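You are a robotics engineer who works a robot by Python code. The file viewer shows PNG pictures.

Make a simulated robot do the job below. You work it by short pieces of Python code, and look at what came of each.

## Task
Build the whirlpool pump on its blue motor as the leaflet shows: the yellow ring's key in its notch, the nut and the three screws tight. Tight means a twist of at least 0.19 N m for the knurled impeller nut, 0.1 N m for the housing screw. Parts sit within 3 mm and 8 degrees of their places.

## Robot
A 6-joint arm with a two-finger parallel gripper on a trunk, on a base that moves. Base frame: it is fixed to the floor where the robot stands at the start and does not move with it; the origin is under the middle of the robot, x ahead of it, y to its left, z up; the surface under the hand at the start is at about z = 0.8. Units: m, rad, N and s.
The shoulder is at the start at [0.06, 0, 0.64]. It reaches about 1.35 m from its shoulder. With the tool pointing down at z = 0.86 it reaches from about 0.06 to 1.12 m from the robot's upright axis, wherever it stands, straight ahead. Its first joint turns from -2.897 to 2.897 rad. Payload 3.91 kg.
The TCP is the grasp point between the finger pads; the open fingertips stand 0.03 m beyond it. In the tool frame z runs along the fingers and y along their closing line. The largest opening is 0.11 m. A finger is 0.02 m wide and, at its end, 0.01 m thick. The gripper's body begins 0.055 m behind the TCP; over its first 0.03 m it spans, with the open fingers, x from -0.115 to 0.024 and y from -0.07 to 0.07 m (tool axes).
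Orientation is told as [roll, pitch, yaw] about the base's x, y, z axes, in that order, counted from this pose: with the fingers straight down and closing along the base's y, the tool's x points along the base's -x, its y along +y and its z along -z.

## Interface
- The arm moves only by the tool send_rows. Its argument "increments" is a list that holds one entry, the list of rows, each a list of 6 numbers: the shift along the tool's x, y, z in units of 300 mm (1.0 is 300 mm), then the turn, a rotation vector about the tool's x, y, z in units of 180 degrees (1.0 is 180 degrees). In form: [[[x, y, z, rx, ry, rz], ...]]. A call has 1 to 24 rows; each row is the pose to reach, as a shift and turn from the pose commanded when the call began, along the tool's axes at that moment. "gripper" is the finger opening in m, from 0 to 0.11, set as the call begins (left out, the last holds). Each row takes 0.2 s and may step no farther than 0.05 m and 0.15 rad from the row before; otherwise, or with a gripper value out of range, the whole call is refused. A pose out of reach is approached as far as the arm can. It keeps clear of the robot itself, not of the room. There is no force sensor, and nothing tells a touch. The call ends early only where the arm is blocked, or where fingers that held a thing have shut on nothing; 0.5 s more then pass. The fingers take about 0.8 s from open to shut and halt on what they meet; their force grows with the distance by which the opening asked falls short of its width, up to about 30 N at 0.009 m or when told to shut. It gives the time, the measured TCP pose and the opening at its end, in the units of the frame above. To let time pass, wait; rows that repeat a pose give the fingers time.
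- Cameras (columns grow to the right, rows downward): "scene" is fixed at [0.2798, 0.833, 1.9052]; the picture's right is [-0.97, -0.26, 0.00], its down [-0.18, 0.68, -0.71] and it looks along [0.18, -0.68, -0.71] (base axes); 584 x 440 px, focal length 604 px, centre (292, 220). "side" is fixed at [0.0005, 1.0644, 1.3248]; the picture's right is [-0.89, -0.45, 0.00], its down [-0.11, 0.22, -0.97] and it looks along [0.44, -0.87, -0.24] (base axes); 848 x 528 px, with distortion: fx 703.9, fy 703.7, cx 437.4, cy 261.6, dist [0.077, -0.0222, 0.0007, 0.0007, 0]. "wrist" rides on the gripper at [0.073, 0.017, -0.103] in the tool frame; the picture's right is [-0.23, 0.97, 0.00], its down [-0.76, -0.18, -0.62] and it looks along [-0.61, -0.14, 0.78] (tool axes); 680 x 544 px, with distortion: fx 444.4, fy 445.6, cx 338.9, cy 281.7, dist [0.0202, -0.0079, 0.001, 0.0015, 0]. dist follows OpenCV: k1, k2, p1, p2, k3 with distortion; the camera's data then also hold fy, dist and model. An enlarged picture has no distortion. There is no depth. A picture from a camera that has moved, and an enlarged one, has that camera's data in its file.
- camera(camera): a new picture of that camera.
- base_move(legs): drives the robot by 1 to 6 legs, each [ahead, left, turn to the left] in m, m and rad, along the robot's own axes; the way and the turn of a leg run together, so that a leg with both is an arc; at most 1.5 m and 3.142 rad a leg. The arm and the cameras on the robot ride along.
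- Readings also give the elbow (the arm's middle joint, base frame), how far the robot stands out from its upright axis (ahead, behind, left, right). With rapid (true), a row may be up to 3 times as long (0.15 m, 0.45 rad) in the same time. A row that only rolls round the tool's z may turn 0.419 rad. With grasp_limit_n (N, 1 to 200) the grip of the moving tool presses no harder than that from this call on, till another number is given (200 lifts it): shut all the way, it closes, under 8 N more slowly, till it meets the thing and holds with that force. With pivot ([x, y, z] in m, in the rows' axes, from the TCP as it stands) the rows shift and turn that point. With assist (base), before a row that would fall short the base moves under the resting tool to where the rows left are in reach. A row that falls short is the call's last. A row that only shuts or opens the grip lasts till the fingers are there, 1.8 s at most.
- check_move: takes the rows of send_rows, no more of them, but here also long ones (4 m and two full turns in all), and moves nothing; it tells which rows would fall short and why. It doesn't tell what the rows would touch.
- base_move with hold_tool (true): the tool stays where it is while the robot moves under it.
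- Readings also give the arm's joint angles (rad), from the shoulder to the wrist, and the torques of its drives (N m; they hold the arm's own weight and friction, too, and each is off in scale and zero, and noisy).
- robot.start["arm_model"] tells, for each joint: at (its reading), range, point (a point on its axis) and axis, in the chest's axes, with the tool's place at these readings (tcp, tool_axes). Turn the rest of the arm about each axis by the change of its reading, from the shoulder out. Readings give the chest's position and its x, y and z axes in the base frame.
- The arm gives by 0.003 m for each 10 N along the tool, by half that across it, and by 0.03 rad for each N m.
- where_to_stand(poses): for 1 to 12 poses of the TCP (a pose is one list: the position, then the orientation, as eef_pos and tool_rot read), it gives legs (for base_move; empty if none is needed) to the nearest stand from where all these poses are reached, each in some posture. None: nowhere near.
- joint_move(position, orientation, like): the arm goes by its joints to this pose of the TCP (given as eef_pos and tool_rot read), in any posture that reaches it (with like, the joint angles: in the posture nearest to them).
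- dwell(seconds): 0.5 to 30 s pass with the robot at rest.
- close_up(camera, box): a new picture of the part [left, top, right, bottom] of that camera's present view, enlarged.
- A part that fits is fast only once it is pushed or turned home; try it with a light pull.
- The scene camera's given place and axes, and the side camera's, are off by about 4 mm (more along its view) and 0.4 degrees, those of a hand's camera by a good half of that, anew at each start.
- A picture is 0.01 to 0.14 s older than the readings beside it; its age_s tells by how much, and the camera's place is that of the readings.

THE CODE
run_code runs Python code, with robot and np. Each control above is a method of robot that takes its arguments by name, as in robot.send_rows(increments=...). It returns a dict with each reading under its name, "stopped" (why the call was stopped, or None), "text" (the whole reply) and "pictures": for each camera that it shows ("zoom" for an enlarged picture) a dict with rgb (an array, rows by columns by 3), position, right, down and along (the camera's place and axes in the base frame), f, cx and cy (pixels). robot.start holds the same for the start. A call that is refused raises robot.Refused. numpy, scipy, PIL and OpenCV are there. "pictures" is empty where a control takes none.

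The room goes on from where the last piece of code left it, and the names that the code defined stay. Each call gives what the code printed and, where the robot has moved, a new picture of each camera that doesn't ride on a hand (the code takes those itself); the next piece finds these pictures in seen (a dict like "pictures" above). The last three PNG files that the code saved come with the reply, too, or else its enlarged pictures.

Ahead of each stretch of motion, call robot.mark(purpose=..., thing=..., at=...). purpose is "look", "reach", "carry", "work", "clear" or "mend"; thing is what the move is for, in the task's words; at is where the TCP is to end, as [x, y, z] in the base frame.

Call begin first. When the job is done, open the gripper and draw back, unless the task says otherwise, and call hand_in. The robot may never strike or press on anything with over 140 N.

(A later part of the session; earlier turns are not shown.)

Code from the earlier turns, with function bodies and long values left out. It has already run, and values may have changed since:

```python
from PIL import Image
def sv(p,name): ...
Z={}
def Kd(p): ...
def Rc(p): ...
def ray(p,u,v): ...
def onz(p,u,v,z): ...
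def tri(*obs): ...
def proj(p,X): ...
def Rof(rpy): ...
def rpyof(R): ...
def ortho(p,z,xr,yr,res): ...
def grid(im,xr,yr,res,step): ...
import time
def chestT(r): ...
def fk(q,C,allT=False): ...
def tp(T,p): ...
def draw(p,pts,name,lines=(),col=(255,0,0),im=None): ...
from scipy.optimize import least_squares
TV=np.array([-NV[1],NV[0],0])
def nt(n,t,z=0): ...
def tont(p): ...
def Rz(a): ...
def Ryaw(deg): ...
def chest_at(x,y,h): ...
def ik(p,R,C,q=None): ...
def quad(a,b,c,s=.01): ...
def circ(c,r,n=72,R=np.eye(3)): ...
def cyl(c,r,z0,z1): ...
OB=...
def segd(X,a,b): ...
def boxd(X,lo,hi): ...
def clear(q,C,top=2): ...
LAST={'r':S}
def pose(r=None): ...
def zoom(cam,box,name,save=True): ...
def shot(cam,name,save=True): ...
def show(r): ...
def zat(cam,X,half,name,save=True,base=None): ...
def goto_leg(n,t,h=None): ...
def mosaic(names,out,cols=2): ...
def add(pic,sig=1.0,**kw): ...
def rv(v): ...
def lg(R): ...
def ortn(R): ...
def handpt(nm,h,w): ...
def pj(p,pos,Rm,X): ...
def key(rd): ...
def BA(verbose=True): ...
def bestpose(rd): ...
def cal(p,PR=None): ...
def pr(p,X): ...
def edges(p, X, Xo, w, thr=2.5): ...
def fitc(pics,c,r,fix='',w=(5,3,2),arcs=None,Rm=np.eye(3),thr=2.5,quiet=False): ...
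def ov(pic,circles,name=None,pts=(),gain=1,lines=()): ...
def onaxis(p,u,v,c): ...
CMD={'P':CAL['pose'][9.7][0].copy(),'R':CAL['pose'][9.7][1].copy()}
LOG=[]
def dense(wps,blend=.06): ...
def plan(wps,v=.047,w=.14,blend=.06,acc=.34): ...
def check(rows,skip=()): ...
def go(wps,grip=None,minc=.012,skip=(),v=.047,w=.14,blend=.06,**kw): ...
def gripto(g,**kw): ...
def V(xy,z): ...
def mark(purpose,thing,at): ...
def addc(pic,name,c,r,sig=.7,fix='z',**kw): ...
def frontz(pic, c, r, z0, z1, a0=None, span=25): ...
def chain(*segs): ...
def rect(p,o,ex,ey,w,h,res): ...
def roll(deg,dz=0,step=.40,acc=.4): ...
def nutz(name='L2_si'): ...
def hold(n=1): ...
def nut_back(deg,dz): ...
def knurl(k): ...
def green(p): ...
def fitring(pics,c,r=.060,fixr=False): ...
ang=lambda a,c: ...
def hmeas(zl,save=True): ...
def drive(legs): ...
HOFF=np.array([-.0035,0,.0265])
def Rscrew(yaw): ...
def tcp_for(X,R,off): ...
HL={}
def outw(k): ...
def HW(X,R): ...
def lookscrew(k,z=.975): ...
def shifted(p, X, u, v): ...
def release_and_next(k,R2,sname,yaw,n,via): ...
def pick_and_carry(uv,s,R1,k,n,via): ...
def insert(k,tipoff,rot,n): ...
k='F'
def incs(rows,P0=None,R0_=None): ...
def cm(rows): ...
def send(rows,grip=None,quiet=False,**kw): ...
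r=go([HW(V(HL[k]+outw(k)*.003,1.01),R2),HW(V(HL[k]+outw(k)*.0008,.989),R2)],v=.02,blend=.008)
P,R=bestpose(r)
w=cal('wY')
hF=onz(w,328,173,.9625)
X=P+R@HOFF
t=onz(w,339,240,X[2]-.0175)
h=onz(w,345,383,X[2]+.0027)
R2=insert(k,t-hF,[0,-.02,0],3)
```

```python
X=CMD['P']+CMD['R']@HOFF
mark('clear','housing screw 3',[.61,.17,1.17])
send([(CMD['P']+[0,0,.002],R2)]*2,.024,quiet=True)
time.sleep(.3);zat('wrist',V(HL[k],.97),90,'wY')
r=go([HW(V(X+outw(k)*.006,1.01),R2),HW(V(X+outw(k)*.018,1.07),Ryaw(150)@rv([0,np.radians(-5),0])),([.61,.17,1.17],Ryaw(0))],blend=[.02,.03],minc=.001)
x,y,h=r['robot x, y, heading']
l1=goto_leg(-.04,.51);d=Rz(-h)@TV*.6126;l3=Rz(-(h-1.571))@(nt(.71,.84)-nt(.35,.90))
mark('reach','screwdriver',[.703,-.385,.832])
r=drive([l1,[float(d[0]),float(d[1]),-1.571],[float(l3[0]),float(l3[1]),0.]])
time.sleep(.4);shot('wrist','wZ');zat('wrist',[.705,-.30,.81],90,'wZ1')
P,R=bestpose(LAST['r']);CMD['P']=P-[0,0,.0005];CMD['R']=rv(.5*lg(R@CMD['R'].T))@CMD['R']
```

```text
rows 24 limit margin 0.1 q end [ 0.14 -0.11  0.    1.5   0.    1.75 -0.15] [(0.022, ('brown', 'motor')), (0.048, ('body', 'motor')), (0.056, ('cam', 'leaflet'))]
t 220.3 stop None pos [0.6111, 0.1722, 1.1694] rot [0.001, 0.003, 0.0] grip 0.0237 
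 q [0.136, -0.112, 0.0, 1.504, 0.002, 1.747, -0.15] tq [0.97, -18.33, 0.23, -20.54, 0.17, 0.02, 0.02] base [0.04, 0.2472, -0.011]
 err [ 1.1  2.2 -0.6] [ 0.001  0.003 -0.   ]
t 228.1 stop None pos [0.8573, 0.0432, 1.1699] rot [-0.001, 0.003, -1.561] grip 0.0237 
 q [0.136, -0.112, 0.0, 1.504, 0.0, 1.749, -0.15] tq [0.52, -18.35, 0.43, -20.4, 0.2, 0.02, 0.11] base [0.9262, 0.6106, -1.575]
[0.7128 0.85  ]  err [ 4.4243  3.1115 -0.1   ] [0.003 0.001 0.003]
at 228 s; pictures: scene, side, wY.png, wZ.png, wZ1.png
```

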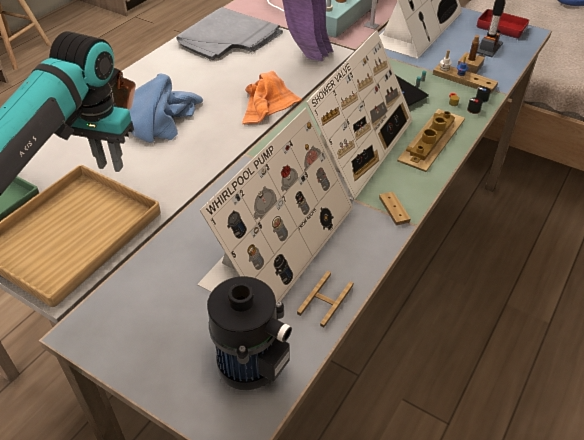

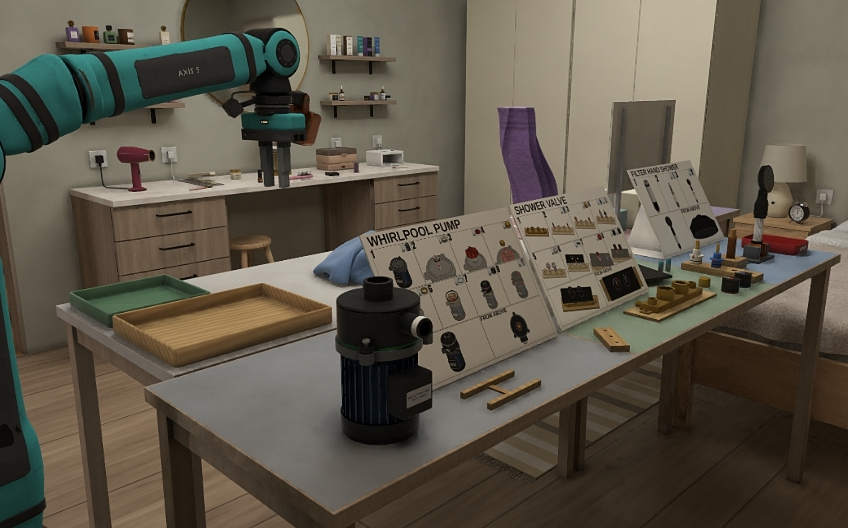

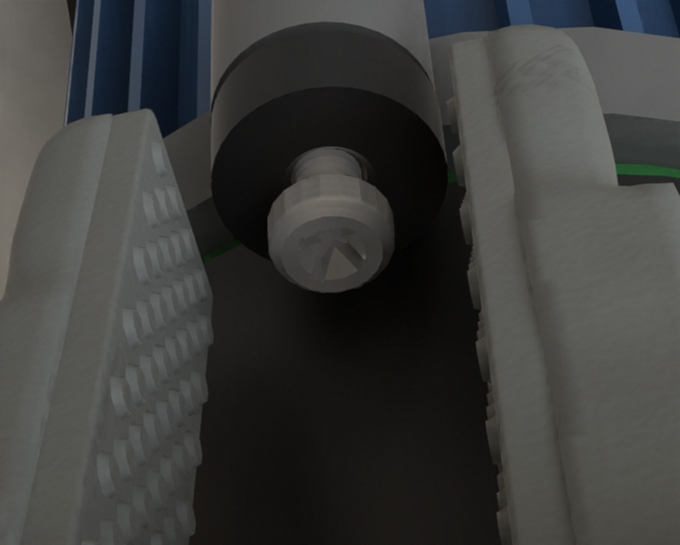

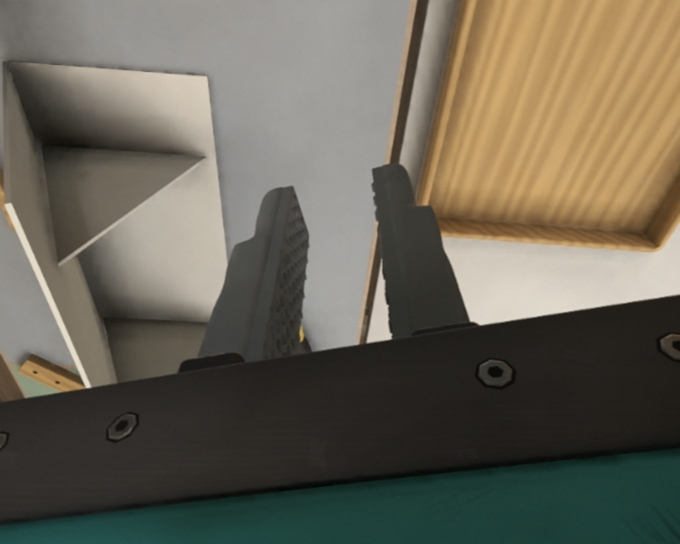

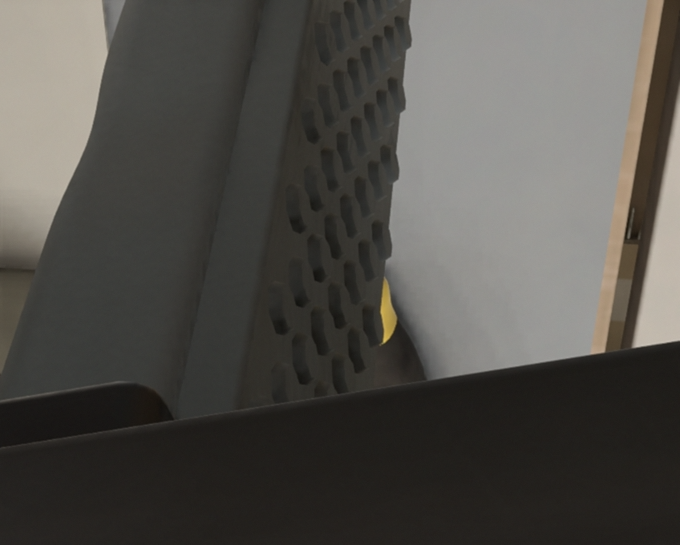

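```python
RD=Ryaw(-90.5)
print(onz(cal('w1'),335,183,0.814),onz(cal('w1'),513,145,0.814),onz(cal('wC'),376,209,0.812),onz(cal('wC2'),390,315,0.814))
r=go([([.735,-.225,1.0],RD)],grip=.056,grasp_limit_n=200)
time.sleep(.4);shot('wrist','wZ');zat('wrist',[.705,-.355,.812],80,'wZ1');zat('wrist',[.708,-.21,.812],57,'wZ2')
```

```text
[ 0.706  -0.4101  0.814 ] [ 0.7072 -0.3036  0.814 ] [ 0.712  -0.1995  0.812 ] [ 0.7081 -0.305   0.814 ]
rows 10 limit margin 0.28 q end [ 0.24  0.36  0.    1.25  0.    1.53 -0.24] [(0.057, ('body', 'leaflet')), (0.1, ('cam', 'leaflet')), (0.111, ('brown', 'leaflet'))]
t 231.2 stop None pos [0.7346, -0.2248, 1.0008] rot [0.005, -0.001, -1.578] grip 0.0558 
 q [0.243, 0.349, 0.0, 1.255, 0.005, 1.534, -0.239] tq [0.2, -47.09, 0.35, -20.7, 0.22, -0.01, 0.12] base [0.9261, 0.6106, -1.575]
 err [-0.4  0.2  0.8] [-0.001  -0.005   0.0015]
at 231 s; pictures: scene, side, wZ.png, wZ1.png, wZ2.png
```

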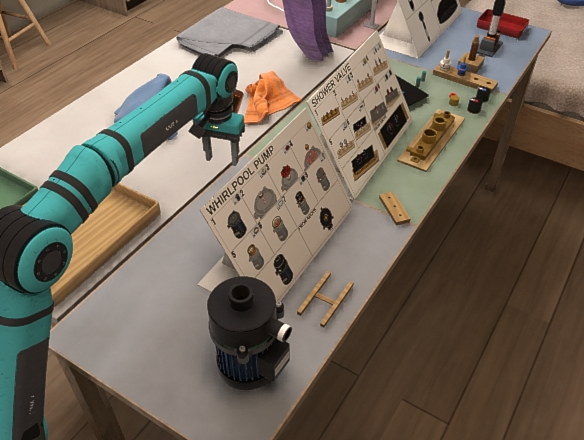

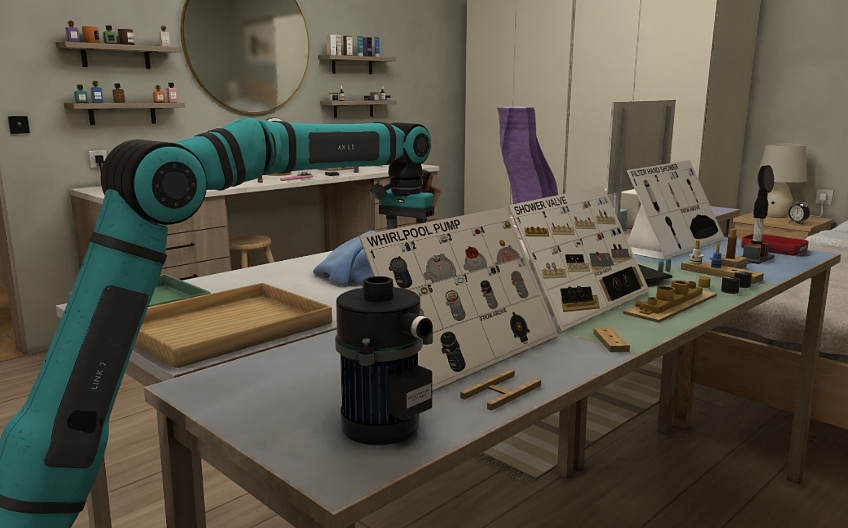

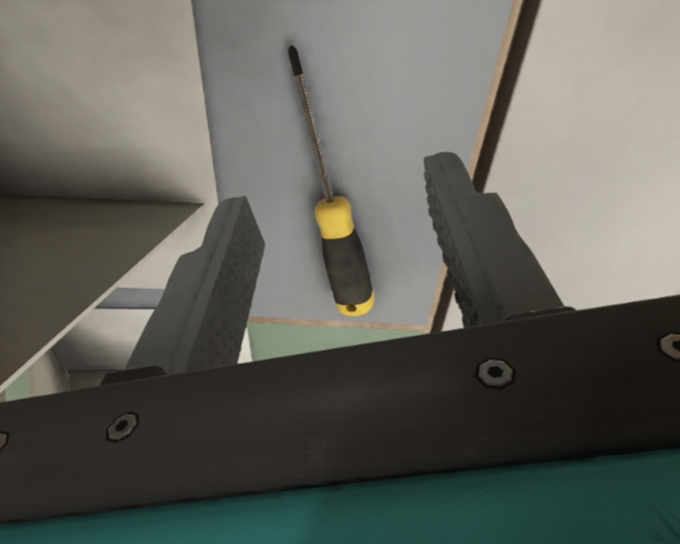

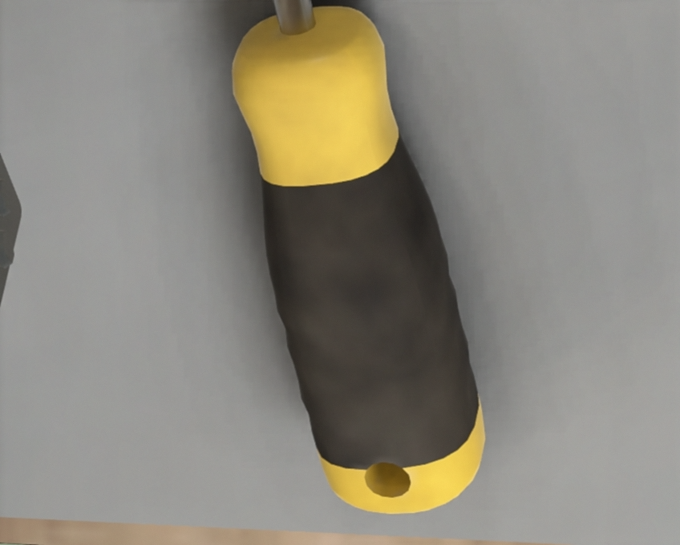

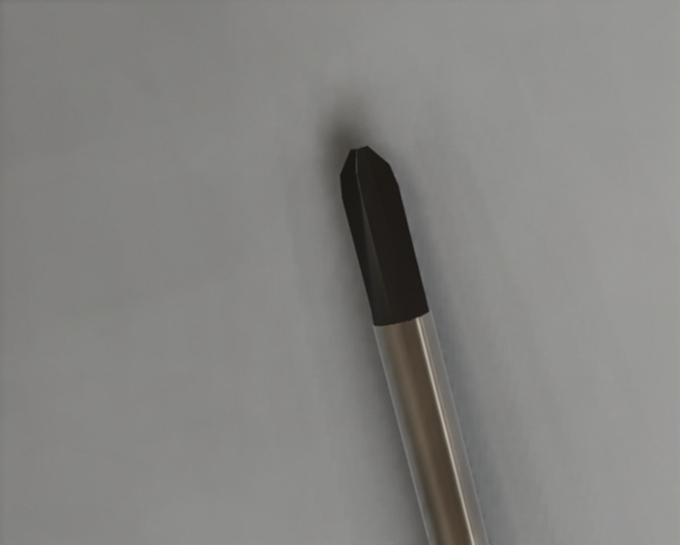

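```python
tip0,e=tri((cal('wC'),376,209),(cal('wO'),253,341),(cal('wZ2'),360,148));print(tip0,e)
fr0,e=tri((cal('wC2'),390,311),(cal('wZ1'),296,23),(cal('w1'),511,145));print(fr0,e)
print(tri((cal('wZ1'),387,479),(cal('w1'),353,189)))
ax0=(fr0-tip0)/np.linalg.norm(fr0-tip0);print(ax0,np.linalg.norm(fr0-tip0))
p=cal('wZ1')
def nearax(p,u,v,a,d):
    o,r_=ray(p,u,v);A=np.array([d,-r_]).T;s=np.linalg.lstsq(A,o-a,rcond=None)[0];return round(s[0],4),round(np.linalg.norm(a+s[0]*d-o-s[1]*r_),4)
for L,Rr in[((233,80),(385,50)),((254,145),(392,112)),((262,178),(399,138)),((266,250),(434,210)),((279,310),(456,290)),((290,360),(466,340)),((312,430),(480,400)),((328,480),(485,440))]:print(nearax(p,*L,tip0,ax0),nearax(p,*Rr,tip0,ax0))
print(nearax(cal('w1'),333,183,tip0,ax0))
```

```text
[ 0.711  -0.204   0.8035] [0.0007 0.0012 0.0005]
[ 0.7086 -0.306   0.8105] [0.0006 0.0007 0.0004]
(array([ 0.705 , -0.3941,  0.8308]), array([0., 0.]))
[-0.0237 -0.9974  0.0685] 0.1022926447380339
(np.float64(0.1095), np.float64(0.0123)) (np.float64(0.1109), np.float64(0.0145))
(np.float64(0.1227), np.float64(0.0117)) (np.float64(0.1229), np.float64(0.0134))
(np.float64(0.1294), np.float64(0.0119)) (np.float64(0.1282), np.float64(0.0136))
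(np.float64(0.1439), np.float64(0.0146)) (np.float64(0.1441), np.float64(0.017))
(np.float64(0.1571), np.float64(0.0153)) (np.float64(0.162), np.float64(0.0179))
(np.float64(0.1685), np.float64(0.0158)) (np.float64(0.1736), np.float64(0.0178))
(np.float64(0.1856), np.float64(0.0153)) (np.float64(0.1881), np.float64(0.018))
(np.float64(0.1985), np.float64(0.0149)) (np.float64(0.198), np.float64(0.0174))
(np.float64(0.2064), np.float64(0.0017))
at 231 s; pictures: none, as the robot has not moved
```

```python
tip0=np.array([.7105,-.204,.8032]);gp0=np.array([.708,-.3785,.8163]);ax0=(gp0-tip0)/np.linalg.norm(gp0-tip0);yw0=np.degrees(np.arctan2(ax0[1],ax0[0]));print(yw0)
def Rtilt(yaw,deg): return Ryaw(yaw)@rv([0,np.radians(deg),0])
RG=Rtilt(yw0,15);GO=np.array([0,0,.019])
C=chestT(LAST['r']);q,e=ik(gp0-RG@GO,RG,C,LAST['r']['joint angles']);print(q.round(2),clear(q,C,4))
print('lowest finger corner',min((gp0-RG@GO+RG@np.array([sx*.01,0,.03]))[2] for sx in(-1,1)))
T=np.array([.78,.12,.8])
for dg in(-70.7,-45,-20,0):
    Rr=Rtilt(-160,dg);q,e=ik(T+[0,0,.175]-Rr@GO,Rr,C,[0.1,-.3,0,2.1,1,1.2,0]);print(dg,q.round(2),round(e,5),clear(q,C,3))
mark('reach','screwdriver',gp0-RG@GO)
r=go([(gp0-RG@GO+[0,-.005,.10],RG),(gp0-RG@GO+[0,0,.04],RG)],blend=.05)
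time.sleep(.4);shot('wrist','wZ');P,R=bestpose(r);print(P+R@GO-gp0);print(pr(cal('wZ'),np.array([tip0+ax0*s for s in(.103,.175,.206)])))
```

```text
-90.82080028589495
[ 0.22  0.81  0.    0.81 -0.05  1.77 -0.21] [(-0.004, 'upper', 'table'), (0.057, 'elbow', 'leaflet'), (0.065, 'bulge', 'table'), (0.081, 'fa1', 'leaflet')]
lowest finger corner 0.803086625459795
-70.7 [-0.15 -0.36  0.    2.31 -1.32  1.26  1.88] 0.0 [(0.142, 'brown', 'leaflet'), (0.152, 'cam', 'table'), (0.181, 'body', 'leaflet')]
-45 [-0.01 -0.37  0.    2.16 -0.81  1.17  1.49] 0.0 [(0.085, 'brown', 'leaflet'), (0.148, 'body', 'leaflet'), (0.157, 'brown', 'motor')]
-20 [ 0.18 -0.31  0.    2.03 -0.31  1.26  1.11] 0.0 [(0.029, 'brown', 'leaflet'), (0.11, 'brown', 'motor'), (0.112, 'body', 'leaflet')]
0 [ 0.33 -0.24  0.    1.94  0.    1.44  0.89] 1e-05 [(0.002, 'brown', 'leaflet'), (0.079, 'brown', 'motor'), (0.084, 'body', 'leaflet')]
rows 8 limit margin 0.09 q end [ 0.22  0.82  0.    0.72 -0.06  1.86 -0.22] [(-0.011, ('upper', 'table')), (0.056, ('elbow', 'leaflet')), (0.059, ('body', 'leaflet'))]
Traceback (most recent call last):
  File "code87", line 11, in <module>
    r=go([(gp0-RG@GO+[0,-.005,.10],RG),(gp0-RG@GO+[0,0,.04],RG)],blend=.05)
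  File "code22", line 52, in go
    assert c>minc,'too close'
           ^^^^^^
AssertionError: too close
at 231 s; pictures: none, as the robot has not moved
```

```python
for al in(5,0,-4):
    for s_ in(.175,.165):
        RG=Rtilt(yw0,al);g_=tip0+ax0*s_
        for dz in(0,.05,.1):
            q,e=ik(g_-RG@GO+[0,0,dz],RG,C,LAST['r']['joint angles']);print(al,s_,dz,q.round(2),clear(q,C,2))
for T,psi in[([.84,.13,.8],-160),([.85,.15,.8],-170),([.76,.14,.8],-40),([.74,.16,.8],-35)]:
  for dg in(-86,-45,-20,0):
    Rr=Rtilt(psi,dg);q,e=ik(np.array(T)+[0,0,.175]-Rr@GO,Rr,C,[0.1,-.3,0,2.1,-1 if psi<-90 else 1,1.2,0]);print(psi,dg,q.round(2),round(e,5),clear(q,C,2))
```

```text
5 0.175 0 [ 0.22  0.71  0.    0.97 -0.02  1.54 -0.21] [(0.025, 'upper', 'table'), (0.072, 'fa1', 'leaflet')]
5 0.175 0.05 [ 0.22  0.71  0.    0.88 -0.02  1.63 -0.21] [(0.024, 'upper', 'table'), (0.073, 'fa1', 'leaflet')]
5 0.175 0.1 [ 0.22  0.73  0.    0.76 -0.02  1.74 -0.22] [(0.019, 'upper', 'table'), (0.069, 'elbow', 'leaflet')]
5 0.165 0 [ 0.23  0.69  0.    1.01 -0.02  1.52 -0.21] [(0.031, 'upper', 'table'), (0.072, 'fa1', 'leaflet')]
5 0.165 0.05 [ 0.23  0.69  0.    0.92 -0.02  1.61 -0.22] [(0.031, 'upper', 'table'), (0.074, 'fa1', 'leaflet')]
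5 0.165 0.1 [ 0.23  0.7   0.    0.81 -0.02  1.71 -0.22] [(0.028, 'upper', 'table'), (0.075, 'fa1', 'leaflet')]
0 0.175 0 [ 0.23  0.67  0.    1.05  0.    1.42 -0.22] [(0.037, 'upper', 'table'), (0.072, 'fa1', 'leaflet')]
0 0.175 0.05 [ 0.23  0.67  0.    0.96  0.    1.51 -0.22] [(0.038, 'upper', 'table'), (0.075, 'fa1', 'leaflet')]
0 0.175 0.1 [ 0.23  0.68  0.    0.85  0.    1.61 -0.22] [(0.035, 'upper', 'table'), (0.077, 'fa1', 'leaflet')]
0 0.165 0 [ 0.23  0.65  0.    1.08  0.    1.41 -0.22] [(0.043, 'upper', 'table'), (0.072, 'fa1', 'leaflet')]
0 0.165 0.05 [ 0.23  0.65  0.    1.    0.    1.5  -0.22] [(0.045, 'upper', 'table'), (0.076, 'fa1', 'leaflet')]
0 0.165 0.1 [ 0.23  0.65  0.    0.9   0.    1.59 -0.22] [(0.043, 'upper', 'table'), (0.076, 'body', 'leaflet')]
-4 0.175 0 [ 0.23  0.64  0.    1.1   0.02  1.33 -0.23] [(0.047, 'upper', 'table'), (0.072, 'fa1', 'leaflet')]
-4 0.175 0.05 [ 0.23  0.63  0.    1.02  0.02  1.42 -0.22] [(0.048, 'upper', 'table'), (0.076, 'wr', 'leaflet')]
-4 0.175 0.1 [ 0.23  0.64  0.    0.92  0.02  1.51 -0.22] [(0.047, 'upper', 'table'), (0.077, 'body', 'leaflet')]
-4 0.165 0 [ 0.24  0.62  0.    1.14  0.02  1.32 -0.23] [(0.053, 'upper', 'table'), (0.073, 'fa1', 'leaflet')]
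-4 0.165 0.05 [ 0.24  0.61  0.    1.06  0.02  1.4  -0.23] [(0.054, 'upper', 'table'), (0.074, 'wr', 'leaflet')]
-4 0.165 0.1 [ 0.24  0.62  0.    0.96  0.02  1.5  -0.23] [(0.053, 'upper', 'table'), (0.074, 'body', 'leaflet')]
-160 -86 [-0.35 -0.31  0.    2.39 -1.51  1.53  2.08] 0.0 [(0.108, 'cam', 'table'), (0.139, 'wr', 'table')]
-160 -45 [-0.17 -0.38  0.    2.17 -0.81  1.29  1.6 ] 0.0 [(0.142, 'brown', 'leaflet'), (0.195, 'cam', 'table')]
-160 -20 [ 0.04 -0.34  0.    2.05 -0.33  1.31  1.25] 0.0 [(0.089, 'brown', 'leaflet'), (0.156, 'brown', 'motor')]
-160 0 [ 0.2  -0.28  0.    1.98  0.    1.44  1.01] 1e-05 [(0.062, 'brown', 'leaflet'), (0.125, 'brown', 'motor')]
-170 -86 [-0.38 -0.27  0.    2.36 -1.41  1.71  2.11] 0.0 [(0.114, 'cam', 'table'), (0.152, 'wr', 'table')]
-170 -45 [-0.21 -0.36  0.    2.15 -0.8   1.43  1.76] 1e-05 [(0.152, 'brown', 'leaflet'), (0.198, 'cam', 'table')]
-170 -20 [ 0.   -0.36  0.    2.06 -0.35  1.39  1.45] 0.0 [(0.101, 'brown', 'leaflet'), (0.161, 'brown', 'motor')]
-170 0 [ 0.19 -0.32  0.    2.01  0.    1.45  1.2 ] 0.0 [(0.076, 'brown', 'leaflet'), (0.125, 'brown', 'motor')]
-40 -86 [ 0.9  -0.19  0.    2.29  1.4   1.71 -2.13] 0.0 [(-0.027, 'wr', 'motor'), (-0.018, 'fa2', 'motor')]
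-40 -45 [ 0.75 -0.28  0.    2.1   0.79  1.44 -1.79] 1e-05 [(0.027, 'cam', 'motor'), (0.052, 'body', 'motor')]
-40 -20 [ 0.56 -0.29  0.    2.01  0.35  1.38 -1.5 ] 0.0 [(0.054, 'body', 'leaflet'), (0.06, 'cam', 'motor')]
-40 0 [ 0.39 -0.26  0.    1.96  0.    1.44 -1.26] 1e-05 [(0.054, 'body', 'leaflet'), (0.102, 'fl', 'leaflet')]
-35 -86 [ 0.96 -0.14  0.    2.26  1.33  1.83 -2.16] 0.0 [(-0.032, 'wr', 'motor'), (-0.022, 'fa2', 'motor')]
-35 -45 [ 0.81 -0.26  0.    2.08  0.77  1.54 -1.89] 0.0 [(0.014, 'cam', 'motor'), (0.036, 'body', 'motor')]
-35 -20 [ 0.63 -0.28  0.    2.    0.35  1.44 -1.64] 1e-05 [(0.043, 'cam', 'motor'), (0.06, 'body', 'leaflet')]
-35 0 [ 0.45 -0.28  0.    1.97  0.    1.44 -1.41] 0.0 [(0.059, 'body', 'leaflet'), (0.089, 'cam', 'motor')]
at 231 s; pictures: none, as the robot has not moved
```

```python
RG=Rtilt(yw0,0);GO=np.array([0,0,.0175])
mark('reach','screwdriver',gp0-RG@GO)
r=go([(gp0-RG@GO+[0,0,.09],RG),(gp0-RG@GO+[0,0,.042],RG)],blend=.045)
time.sleep(.4);p=shot('wrist','wZ',False);P,R=bestpose(r);print(P+R@GO-gp0)
draw(cal('wZ'),np.array([tip0+ax0*s+[dx,0,0] for s in(.103,.175,.206) for dx in(-.0167,0,.0167)]),'wZ.png');
```

```text
rows 7 limit margin 0.44 q end [ 0.23  0.67  0.    0.98  0.    1.5  -0.22] [(0.038, ('upper', 'table')), (0.059, ('body', 'leaflet')), (0.074, ('fa1', 'leaflet'))]
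t 233.2 stop None pos [0.7087, -0.3782, 0.8759] rot [0.005, 0.001, -1.578] grip 0.0558 
 q [0.229, 0.658, 0.0, 0.983, 0.005, 1.494, -0.225] tq [0.86, -63.13, 0.27, -20.89, 0.22, -0.11, 0.06] base [0.9261, 0.6106, -1.575]
 err [0.7 0.3 0.1] [ 0.0009 -0.005   0.0071]
[ 0.001  -0.0001  0.0422]
at 233 s; pictures: scene, side, wZ.png
```

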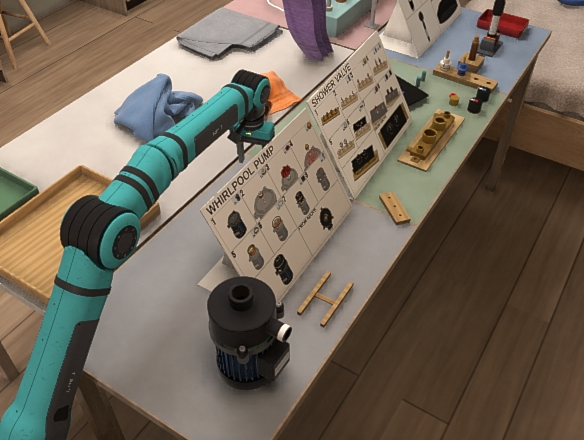

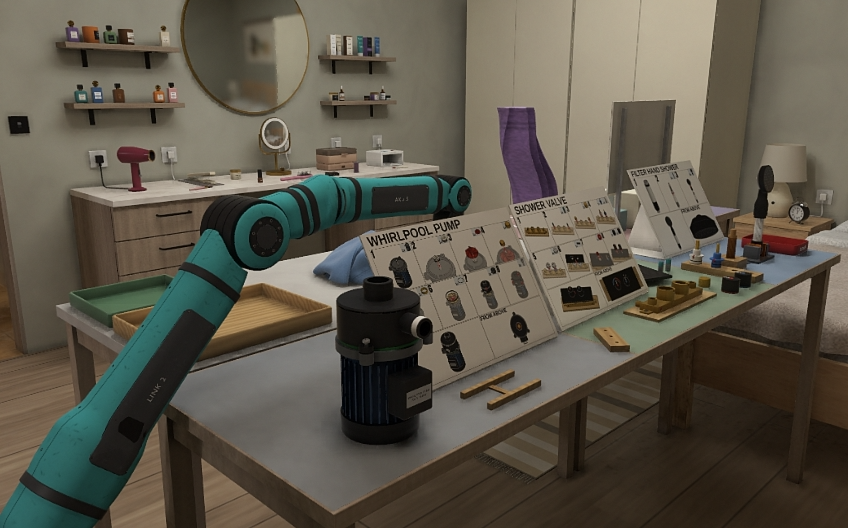

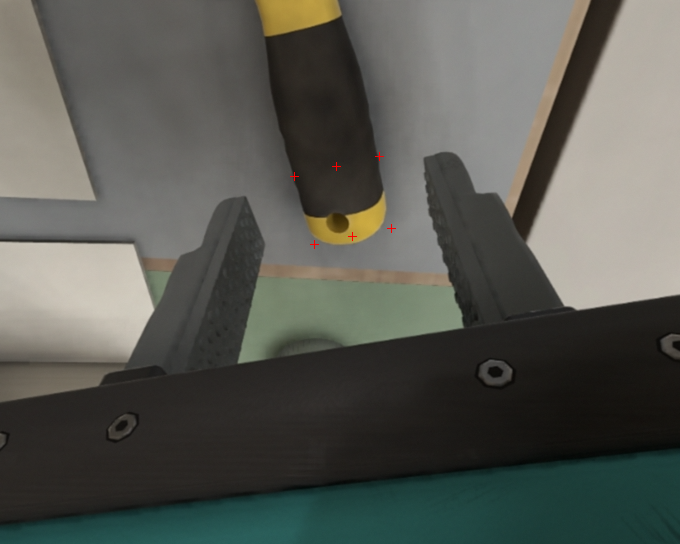

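```python
c=CMD['P']+[-.0014,0,-.042];PICK=(c.copy(),RG.copy())
r=go([(c+[0,0,.03],RG),(c,RG)],v=.015,blend=.005)
r=gripto(0);PICKR=pose(r)
time.sleep(.3);shot('wrist','wZ3')
T=np.array([.84,.16,.8]);psi=-155
mark('carry','screwdriver',T+[0,0,.175]-Rtilt(psi,-85.7)@GO)
r=go([(c+[.002,.01,.045],RG)],v=.02)
time.sleep(.5);shot('wrist','wZ4')
```

```text
rows 6 limit margin 0.52 q end [ 0.23  0.67  0.    1.05  0.    1.42 -0.22] [(0.037, ('upper', 'table')), (0.071, ('fa1', 'leaflet')), (0.077, ('wr', 'leaflet'))]
t 234.8 stop None pos [0.7073, -0.3775, 0.8336] rot [0.005, 0.001, -1.578] grip 0.0558 
 q [0.23, 0.661, 0.0, 1.054, 0.005, 1.421, -0.227] tq [1.07, -63.18, 0.26, -20.93, 0.2, -0.11, -0.01] base [0.9261, 0.6106, -1.575]
 err [ 0.7  1.  -0.2] [ 0.0009 -0.005   0.0071]
t 235.7 stop None pos [0.7074, -0.3778, 0.8336] rot [0.003, -0.001, -1.582] grip 0.0323 
 q [0.23, 0.661, 0.0, 1.054, 0.003, 1.419, -0.222] tq [1.36, -62.89, 0.36, -21.76, 0.25, 0.0, 0.05] base [0.9261, 0.6106, -1.575]
 err [ 0.8  0.7 -0.2] [-0.001  -0.003   0.0031]
rows 5 limit margin 0.52 q end [ 0.23  0.64  0.    1.01  0.    1.48 -0.22] [(0.038, ('upper', 'table')), (0.072, ('fa1', 'leaflet')), (0.077, ('wr', 'leaflet'))]
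t 237.3 stop None pos [0.71, -0.3692, 0.8807] rot [0.003, -0.001, -1.582] grip 0.0323 
 q [0.23, 0.637, 0.0, 1.016, 0.003, 1.484, -0.222] tq [1.02, -62.99, 0.22, -21.09, 0.16, -0.07, 0.05] base [0.9261, 0.6106, -1.575]
 err [ 1.4 -0.7  1.9] [-0.001  -0.003   0.0031]
at 237 s; pictures: scene, side, wZ3.png, wZ4.png
```

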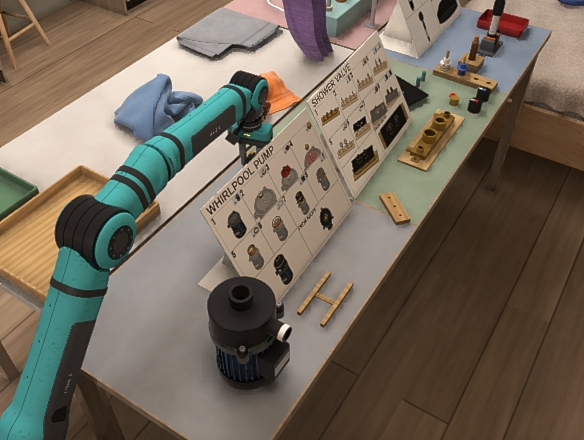

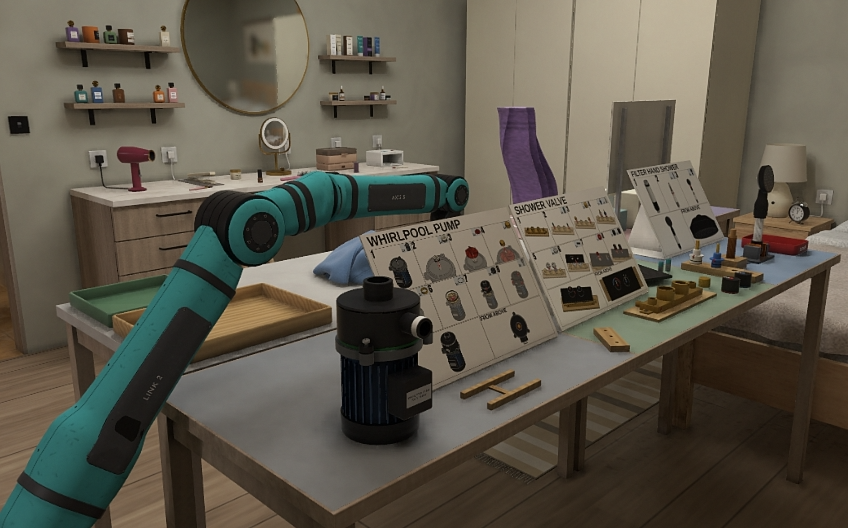

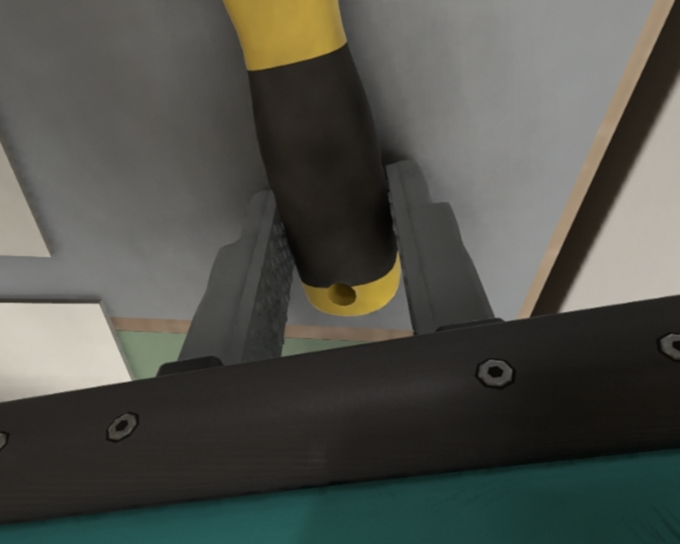

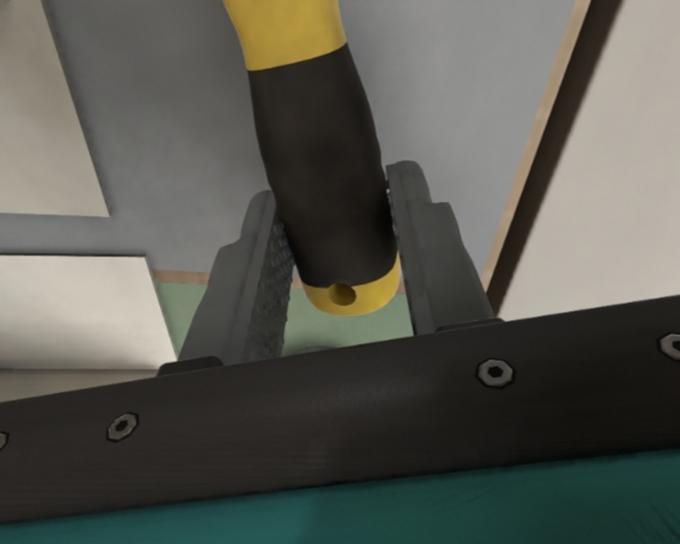

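```python
def GW(X,R): return (np.array(X,float)-R@GO,R)
DT=GO+RG.T@(tip0-gp0);print(DT)
RP=Rtilt(psi,-85.7)
rows=plan([GW([.77,-.18,1.02],Rtilt(-108,-8)),GW([.84,.13,1.05],Rtilt(-150,-68)),GW(T+[0,0,.19],RP)],blend=[.1,.05])
tips=np.array([P+R@DT for P,R in rows]);print(tips.round(3)[::2]);print(min(np.linalg.norm(OB['leaflet']-t,axis=1).min() for t in tips))
assert check(rows)>.02
r=send(rows)
def lookdrv(X,hs=(110,80)):
    time.sleep(.4);zat('side',X,hs[0],'D_si');zat('scene',X,hs[1],'D_sc');shot('wrist','wD')
lookdrv(T+[0,0,.11],(130,80))
```

```text
[ 0.1745 -0.      0.0306]
[[ 0.718 -0.183  0.856]
 [ 0.752 -0.128  0.897]
 [ 0.792 -0.065  0.943]
 [ 0.833 -0.001  0.958]
 [ 0.863  0.049  0.938]
 [ 0.879  0.086  0.912]
 [ 0.887  0.119  0.894]
 [ 0.883  0.148  0.877]
 [ 0.855  0.159  0.835]
 [ 0.84   0.16   0.815]]
0.0826134600712376
rows 19 limit margin 0.13 q end [-0.37 -0.42  0.    2.43 -1.53  1.48  2.01] [(0.054, ('upper', 'table')), (0.076, ('body', 'leaflet')), (0.079, ('wr', 'leaflet'))]
t 242.3 stop None pos [0.8555, 0.1682, 0.9916] rot [0.027, -1.495, -2.728] grip 0.0323 
 q [-0.37, -0.419, 0.0, 2.431, -1.534, 1.471, 2.011] tq [0.83, 0.3, 0.41, -20.23, -1.4, 0.65, 0.18] base [0.9261, 0.6106, -1.575]
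 err [-0.3157  0.825   0.2879] [-0.0015 -0.0015  0.0042]
at 242 s; pictures: scene, side, D_si.png, D_sc.png, wD.png
```

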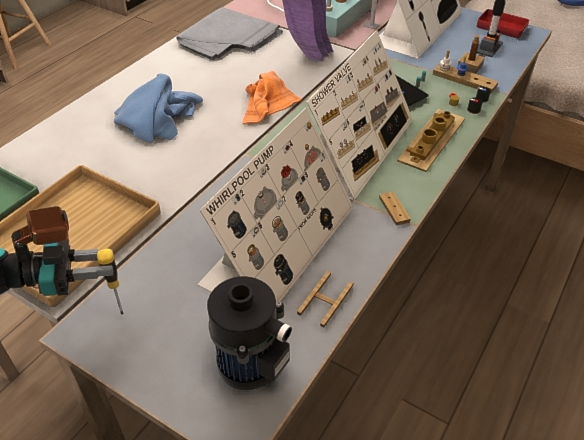

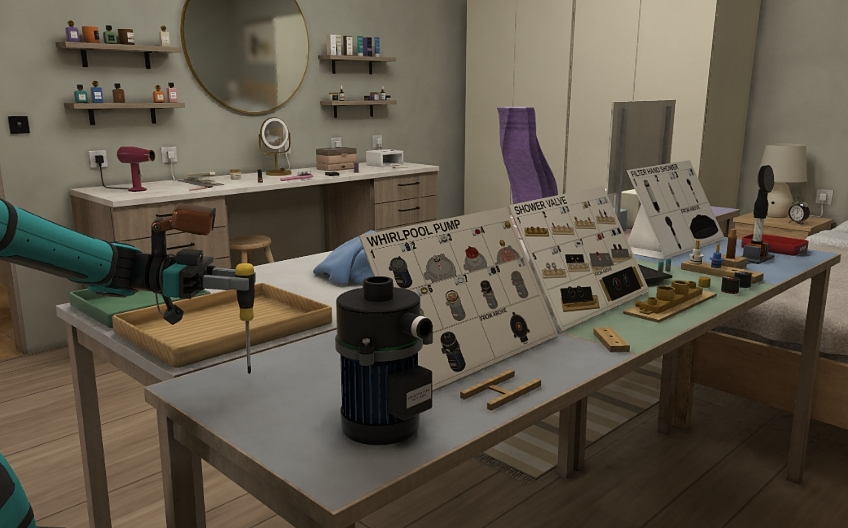

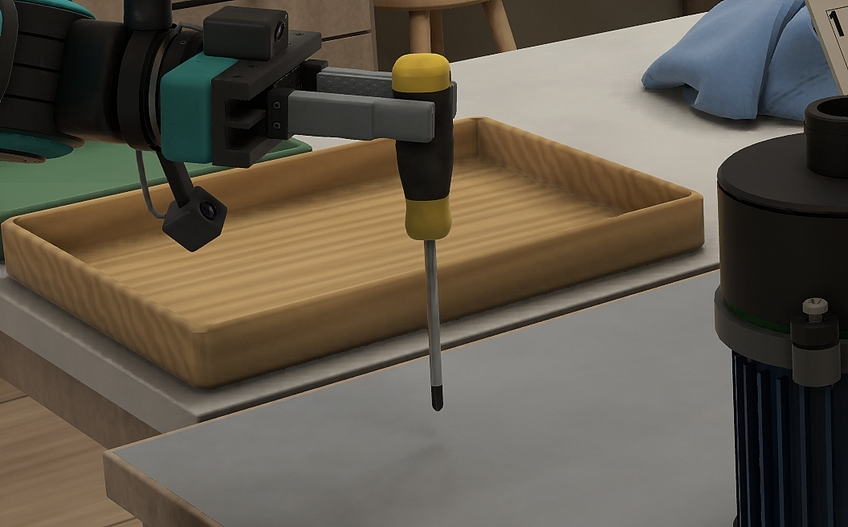

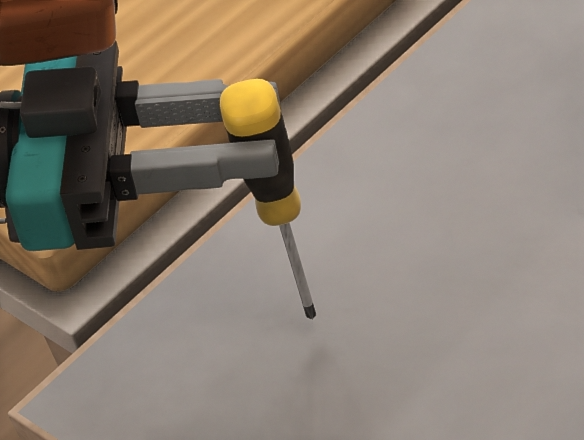

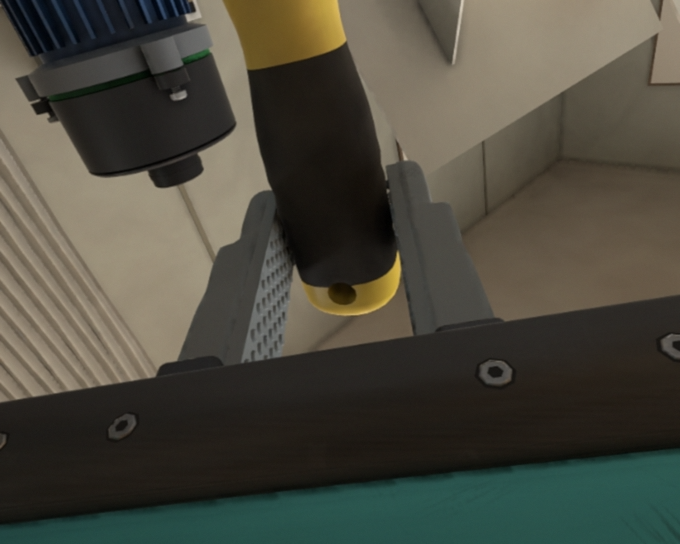

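```python
t_,e=tri((cal('D_si'),437.5,411),(cal('D_sc'),311.5,318.5));b_,e2=tri((cal('D_si'),420.5,60),(cal('D_sc'),248,99));print(t_,e,b_,e2,np.linalg.norm(b_-t_))
def fitshaft(pics,tip,ax,s0=.006,s1=.092,w=(6,3,2),r=.003):
    ps=[cal(p) for p in pics];tip=np.array(tip,float);ax=ax/np.linalg.norm(ax)
    e1=np.cross(ax,[.3,.9,.1]);e1/=np.linalg.norm(e1);e2=np.cross(ax,e1);x=np.zeros(4);ss=np.linspace(s0,s1,50)
    def sil(x,p,s,sg):
        a=ax+x[2]*e1+x[3]*e2;X=tip+x[0]*e1+x[1]*e2+s[:,None]*a;n=np.cross(a,X-p['position']);n/=np.linalg.norm(n,axis=1,keepdims=True);return X+sg*r*n
    for ww in w:
        D=[]
        for p in ps:
            for sg in(-1,1):
                e,n,ok=edges(p,sil(x,p,ss,sg),sil(x,p,ss+.001,sg),ww,.8);D.append((p,ss[ok],sg,e[ok],n[ok]))
        f=lambda y:np.concatenate([((pr(p,sil(y,p,s,sg))-e)*n).sum(1) for p,s,sg,e,n in D]+[y*[20,20,2,2]])
        o=least_squares(f,x,loss='cauchy',f_scale=.7,x_scale=[.001,.001,.01,.01]);x=o.x
    a=ax+x[2]*e1+x[3]*e2;print('   shaft n',[len(d[1]) for d in D],'med',np.median(np.abs(o.fun)).round(2));return tip+x[0]*e1+x[1]*e2,a/np.linalg.norm(a)
zat('side',T+[0,0,.06],71,'D2_si',False);zat('scene',T+[0,0,.06],49,'D2_sc',False)
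t_,a_=fitshaft(['D2_si','D2_sc'],t_,b_-t_,s1=.08);print(t_,a_)
P,R=bestpose(LAST['r']);print(R.T@(t_-P),R.T@a_,R.T@(t_+a_*.175-P))
```

```text
[0.8432 0.1599 0.8153] [0.0001 0.0001] [0.8367 0.162  1.0184] [0.0001 0.0001] 0.20329469899726643
   shaft n [50, 50, 50, 50] med 0.24
[0.843  0.1599 0.8153] [ 0.0119 -0.0409  0.9991]
[0.1745 0.0009 0.028 ] [-0.9966  0.044  -0.0696] [0.0001 0.0086 0.0158]
at 242 s; pictures: 541_zoom.png, 543_zoom.png
```

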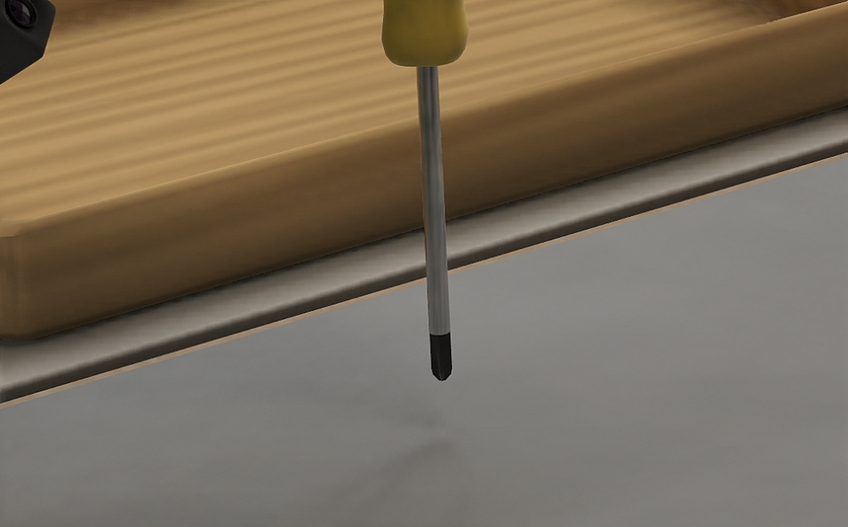

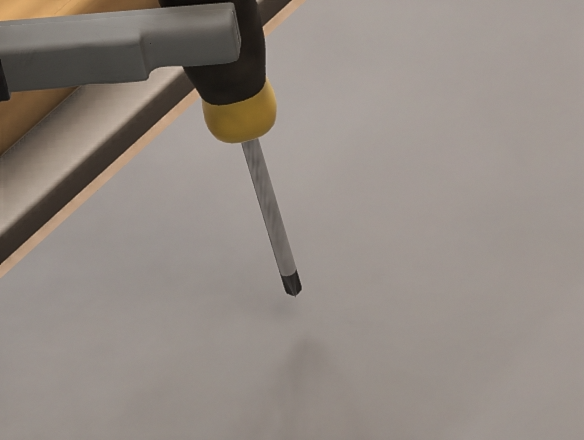

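```python
GO=np.array([0,0,.016]);gp=CMD['P']+CMD['R']@GO+[0,0,-.0158]
r=go([GW(gp,RP)],v=.008)
mark('work','screwdriver',gp+[0,0,.016])
def arc(gp,d0,d1,feed,n=None):
    n=n or int(np.ceil(abs(d1-d0)/6.5))+1;k=np.arange(n);sp=np.minimum(1,np.minimum((k+1)*.5,(n-k)*.5));s=np.cumsum(sp)/sp.sum()
    return [GW(gp+np.array(feed)*x,Rtilt(psi,d0+(d1-d0)*x)) for x in s]
rows=hold(2)+arc(gp,-85.7,-56,[0,0,-.0015]);check(rows)
r=send(rows,0,grasp_limit_n=5);gp=gp+[0,0,-.0015]
lookdrv(T+[0,0,.11],(130,80))
```

```text
rows 5 limit margin 0.11 q end [-0.36 -0.4   0.    2.45 -1.54  1.47  2.05] [(0.087, ('cam', 'table')), (0.131, ('wr', 'table')), (0.15, ('fa2', 'table'))]
t 243.9 stop None pos [0.8555, 0.168, 0.9766] rot [0.027, -1.495, -2.73] grip 0.0323 
 q [-0.368, -0.407, 0.0, 2.454, -1.538, 1.47, 2.046] tq [0.38, -0.16, 0.57, -19.74, -1.2, 0.72, 0.15] base [0.9261, 0.6106, -1.575]
 err [-0.3157  0.625   1.0879] [-0.0015 -0.0015  0.0022]
rows 8 limit margin 0.11 q end [-0.25 -0.45  0.    2.28 -1.02  1.27  1.69] [(0.087, ('cam', 'table')), (0.131, ('wr', 'table')), (0.15, ('fa2', 'table'))]
t 245.9 stop None pos [0.8536, 0.1664, 0.9826] rot [0.001, -0.979, -2.701] grip 0.0331 
 q [-0.253, -0.457, 0.0, 2.286, -1.023, 1.269, 1.686] tq [1.31, 0.91, 0.37, -21.42, -1.1, 0.13, 0.07] base [0.9261, 0.6106, -1.575]
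 err [0.2226 0.162  0.8404] [-0.0012  0.0012  0.0051]
at 246 s; pictures: scene, side, D_si.png, D_sc.png, wD.png
```

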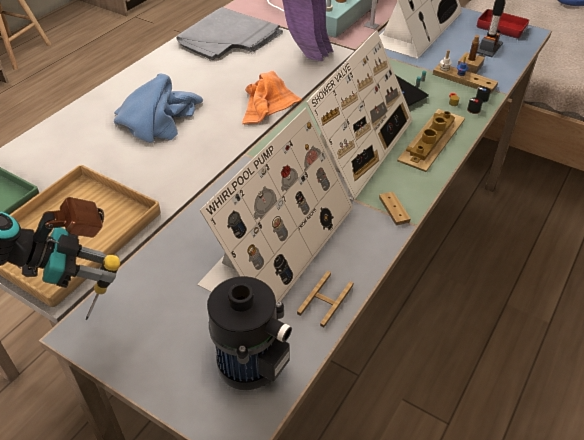

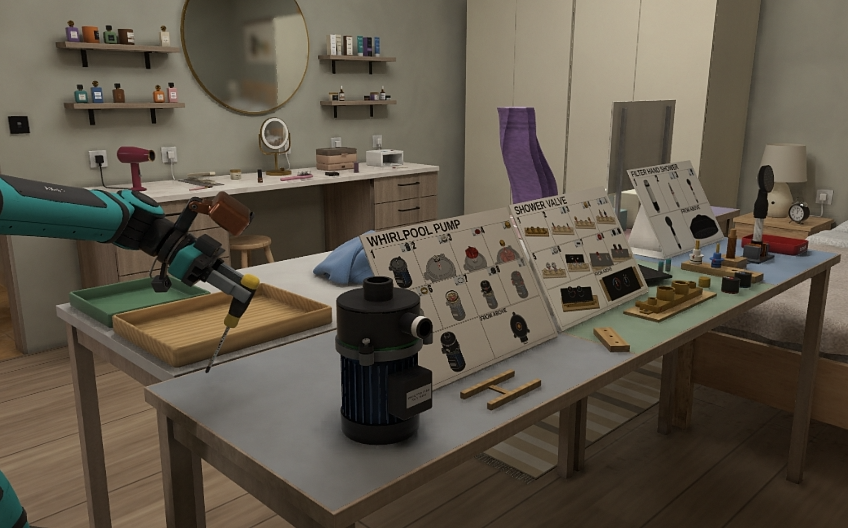

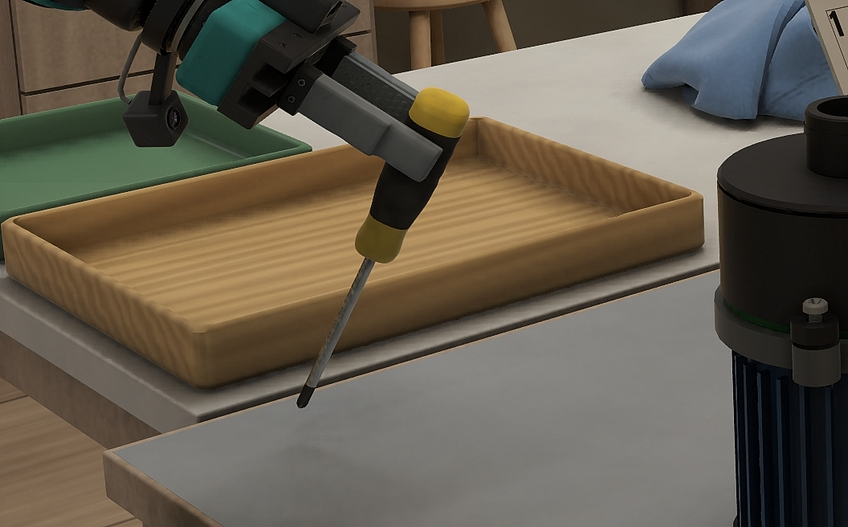

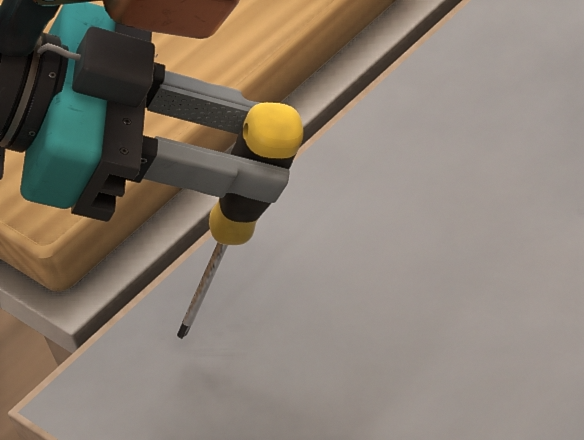

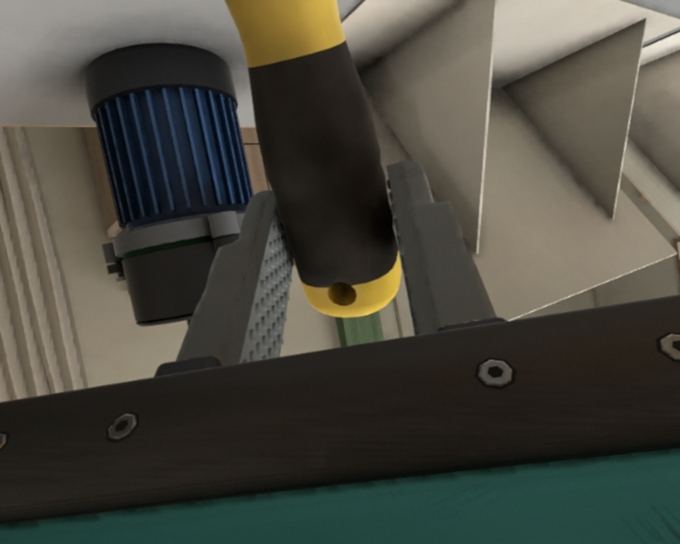

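```python
mark('mend','screwdriver',[.835,.135,.987])
gp=np.array([.835,.135,.9692])
rows=chain(([GW(gp+[0,.01,.016],Rtilt(psi,-78)),GW(gp+[0,0,.012],Rtilt(psi,-93.7))],dict(blend=.01)),([GW(gp,Rtilt(psi,-93.7))],dict(v=.007)));check(rows)
r=send(rows,0,grasp_limit_n=4)
time.sleep(.4);shot('wrist','wD0');zat('side',T+[-.02,-.03,.06],71,'D2_si')
```

```text
rows 12 limit margin 0.09 q end [-0.32 -0.32  0.    2.47 -1.69  1.51  2.16] [(0.084, ('cam', 'table')), (0.097, ('wr', 'table')), (0.117, ('fa2', 'table'))]
t 248.6 stop None pos [0.849, 0.1429, 0.9705] rot [-3.098, -1.505, 0.394] grip 0.0331 
 q [-0.325, -0.328, 0.0, 2.471, -1.689, 1.508, 2.15] tq [1.07, -1.22, 0.61, -16.26, 0.05, 0.13, 0.14] base [0.9261, 0.6106, -1.575]
 err [-0.4707  1.1522  2.3325] [0.0021 0.0023 0.0012]
at 249 s; pictures: scene, side, wD0.png, D2_si.png
```

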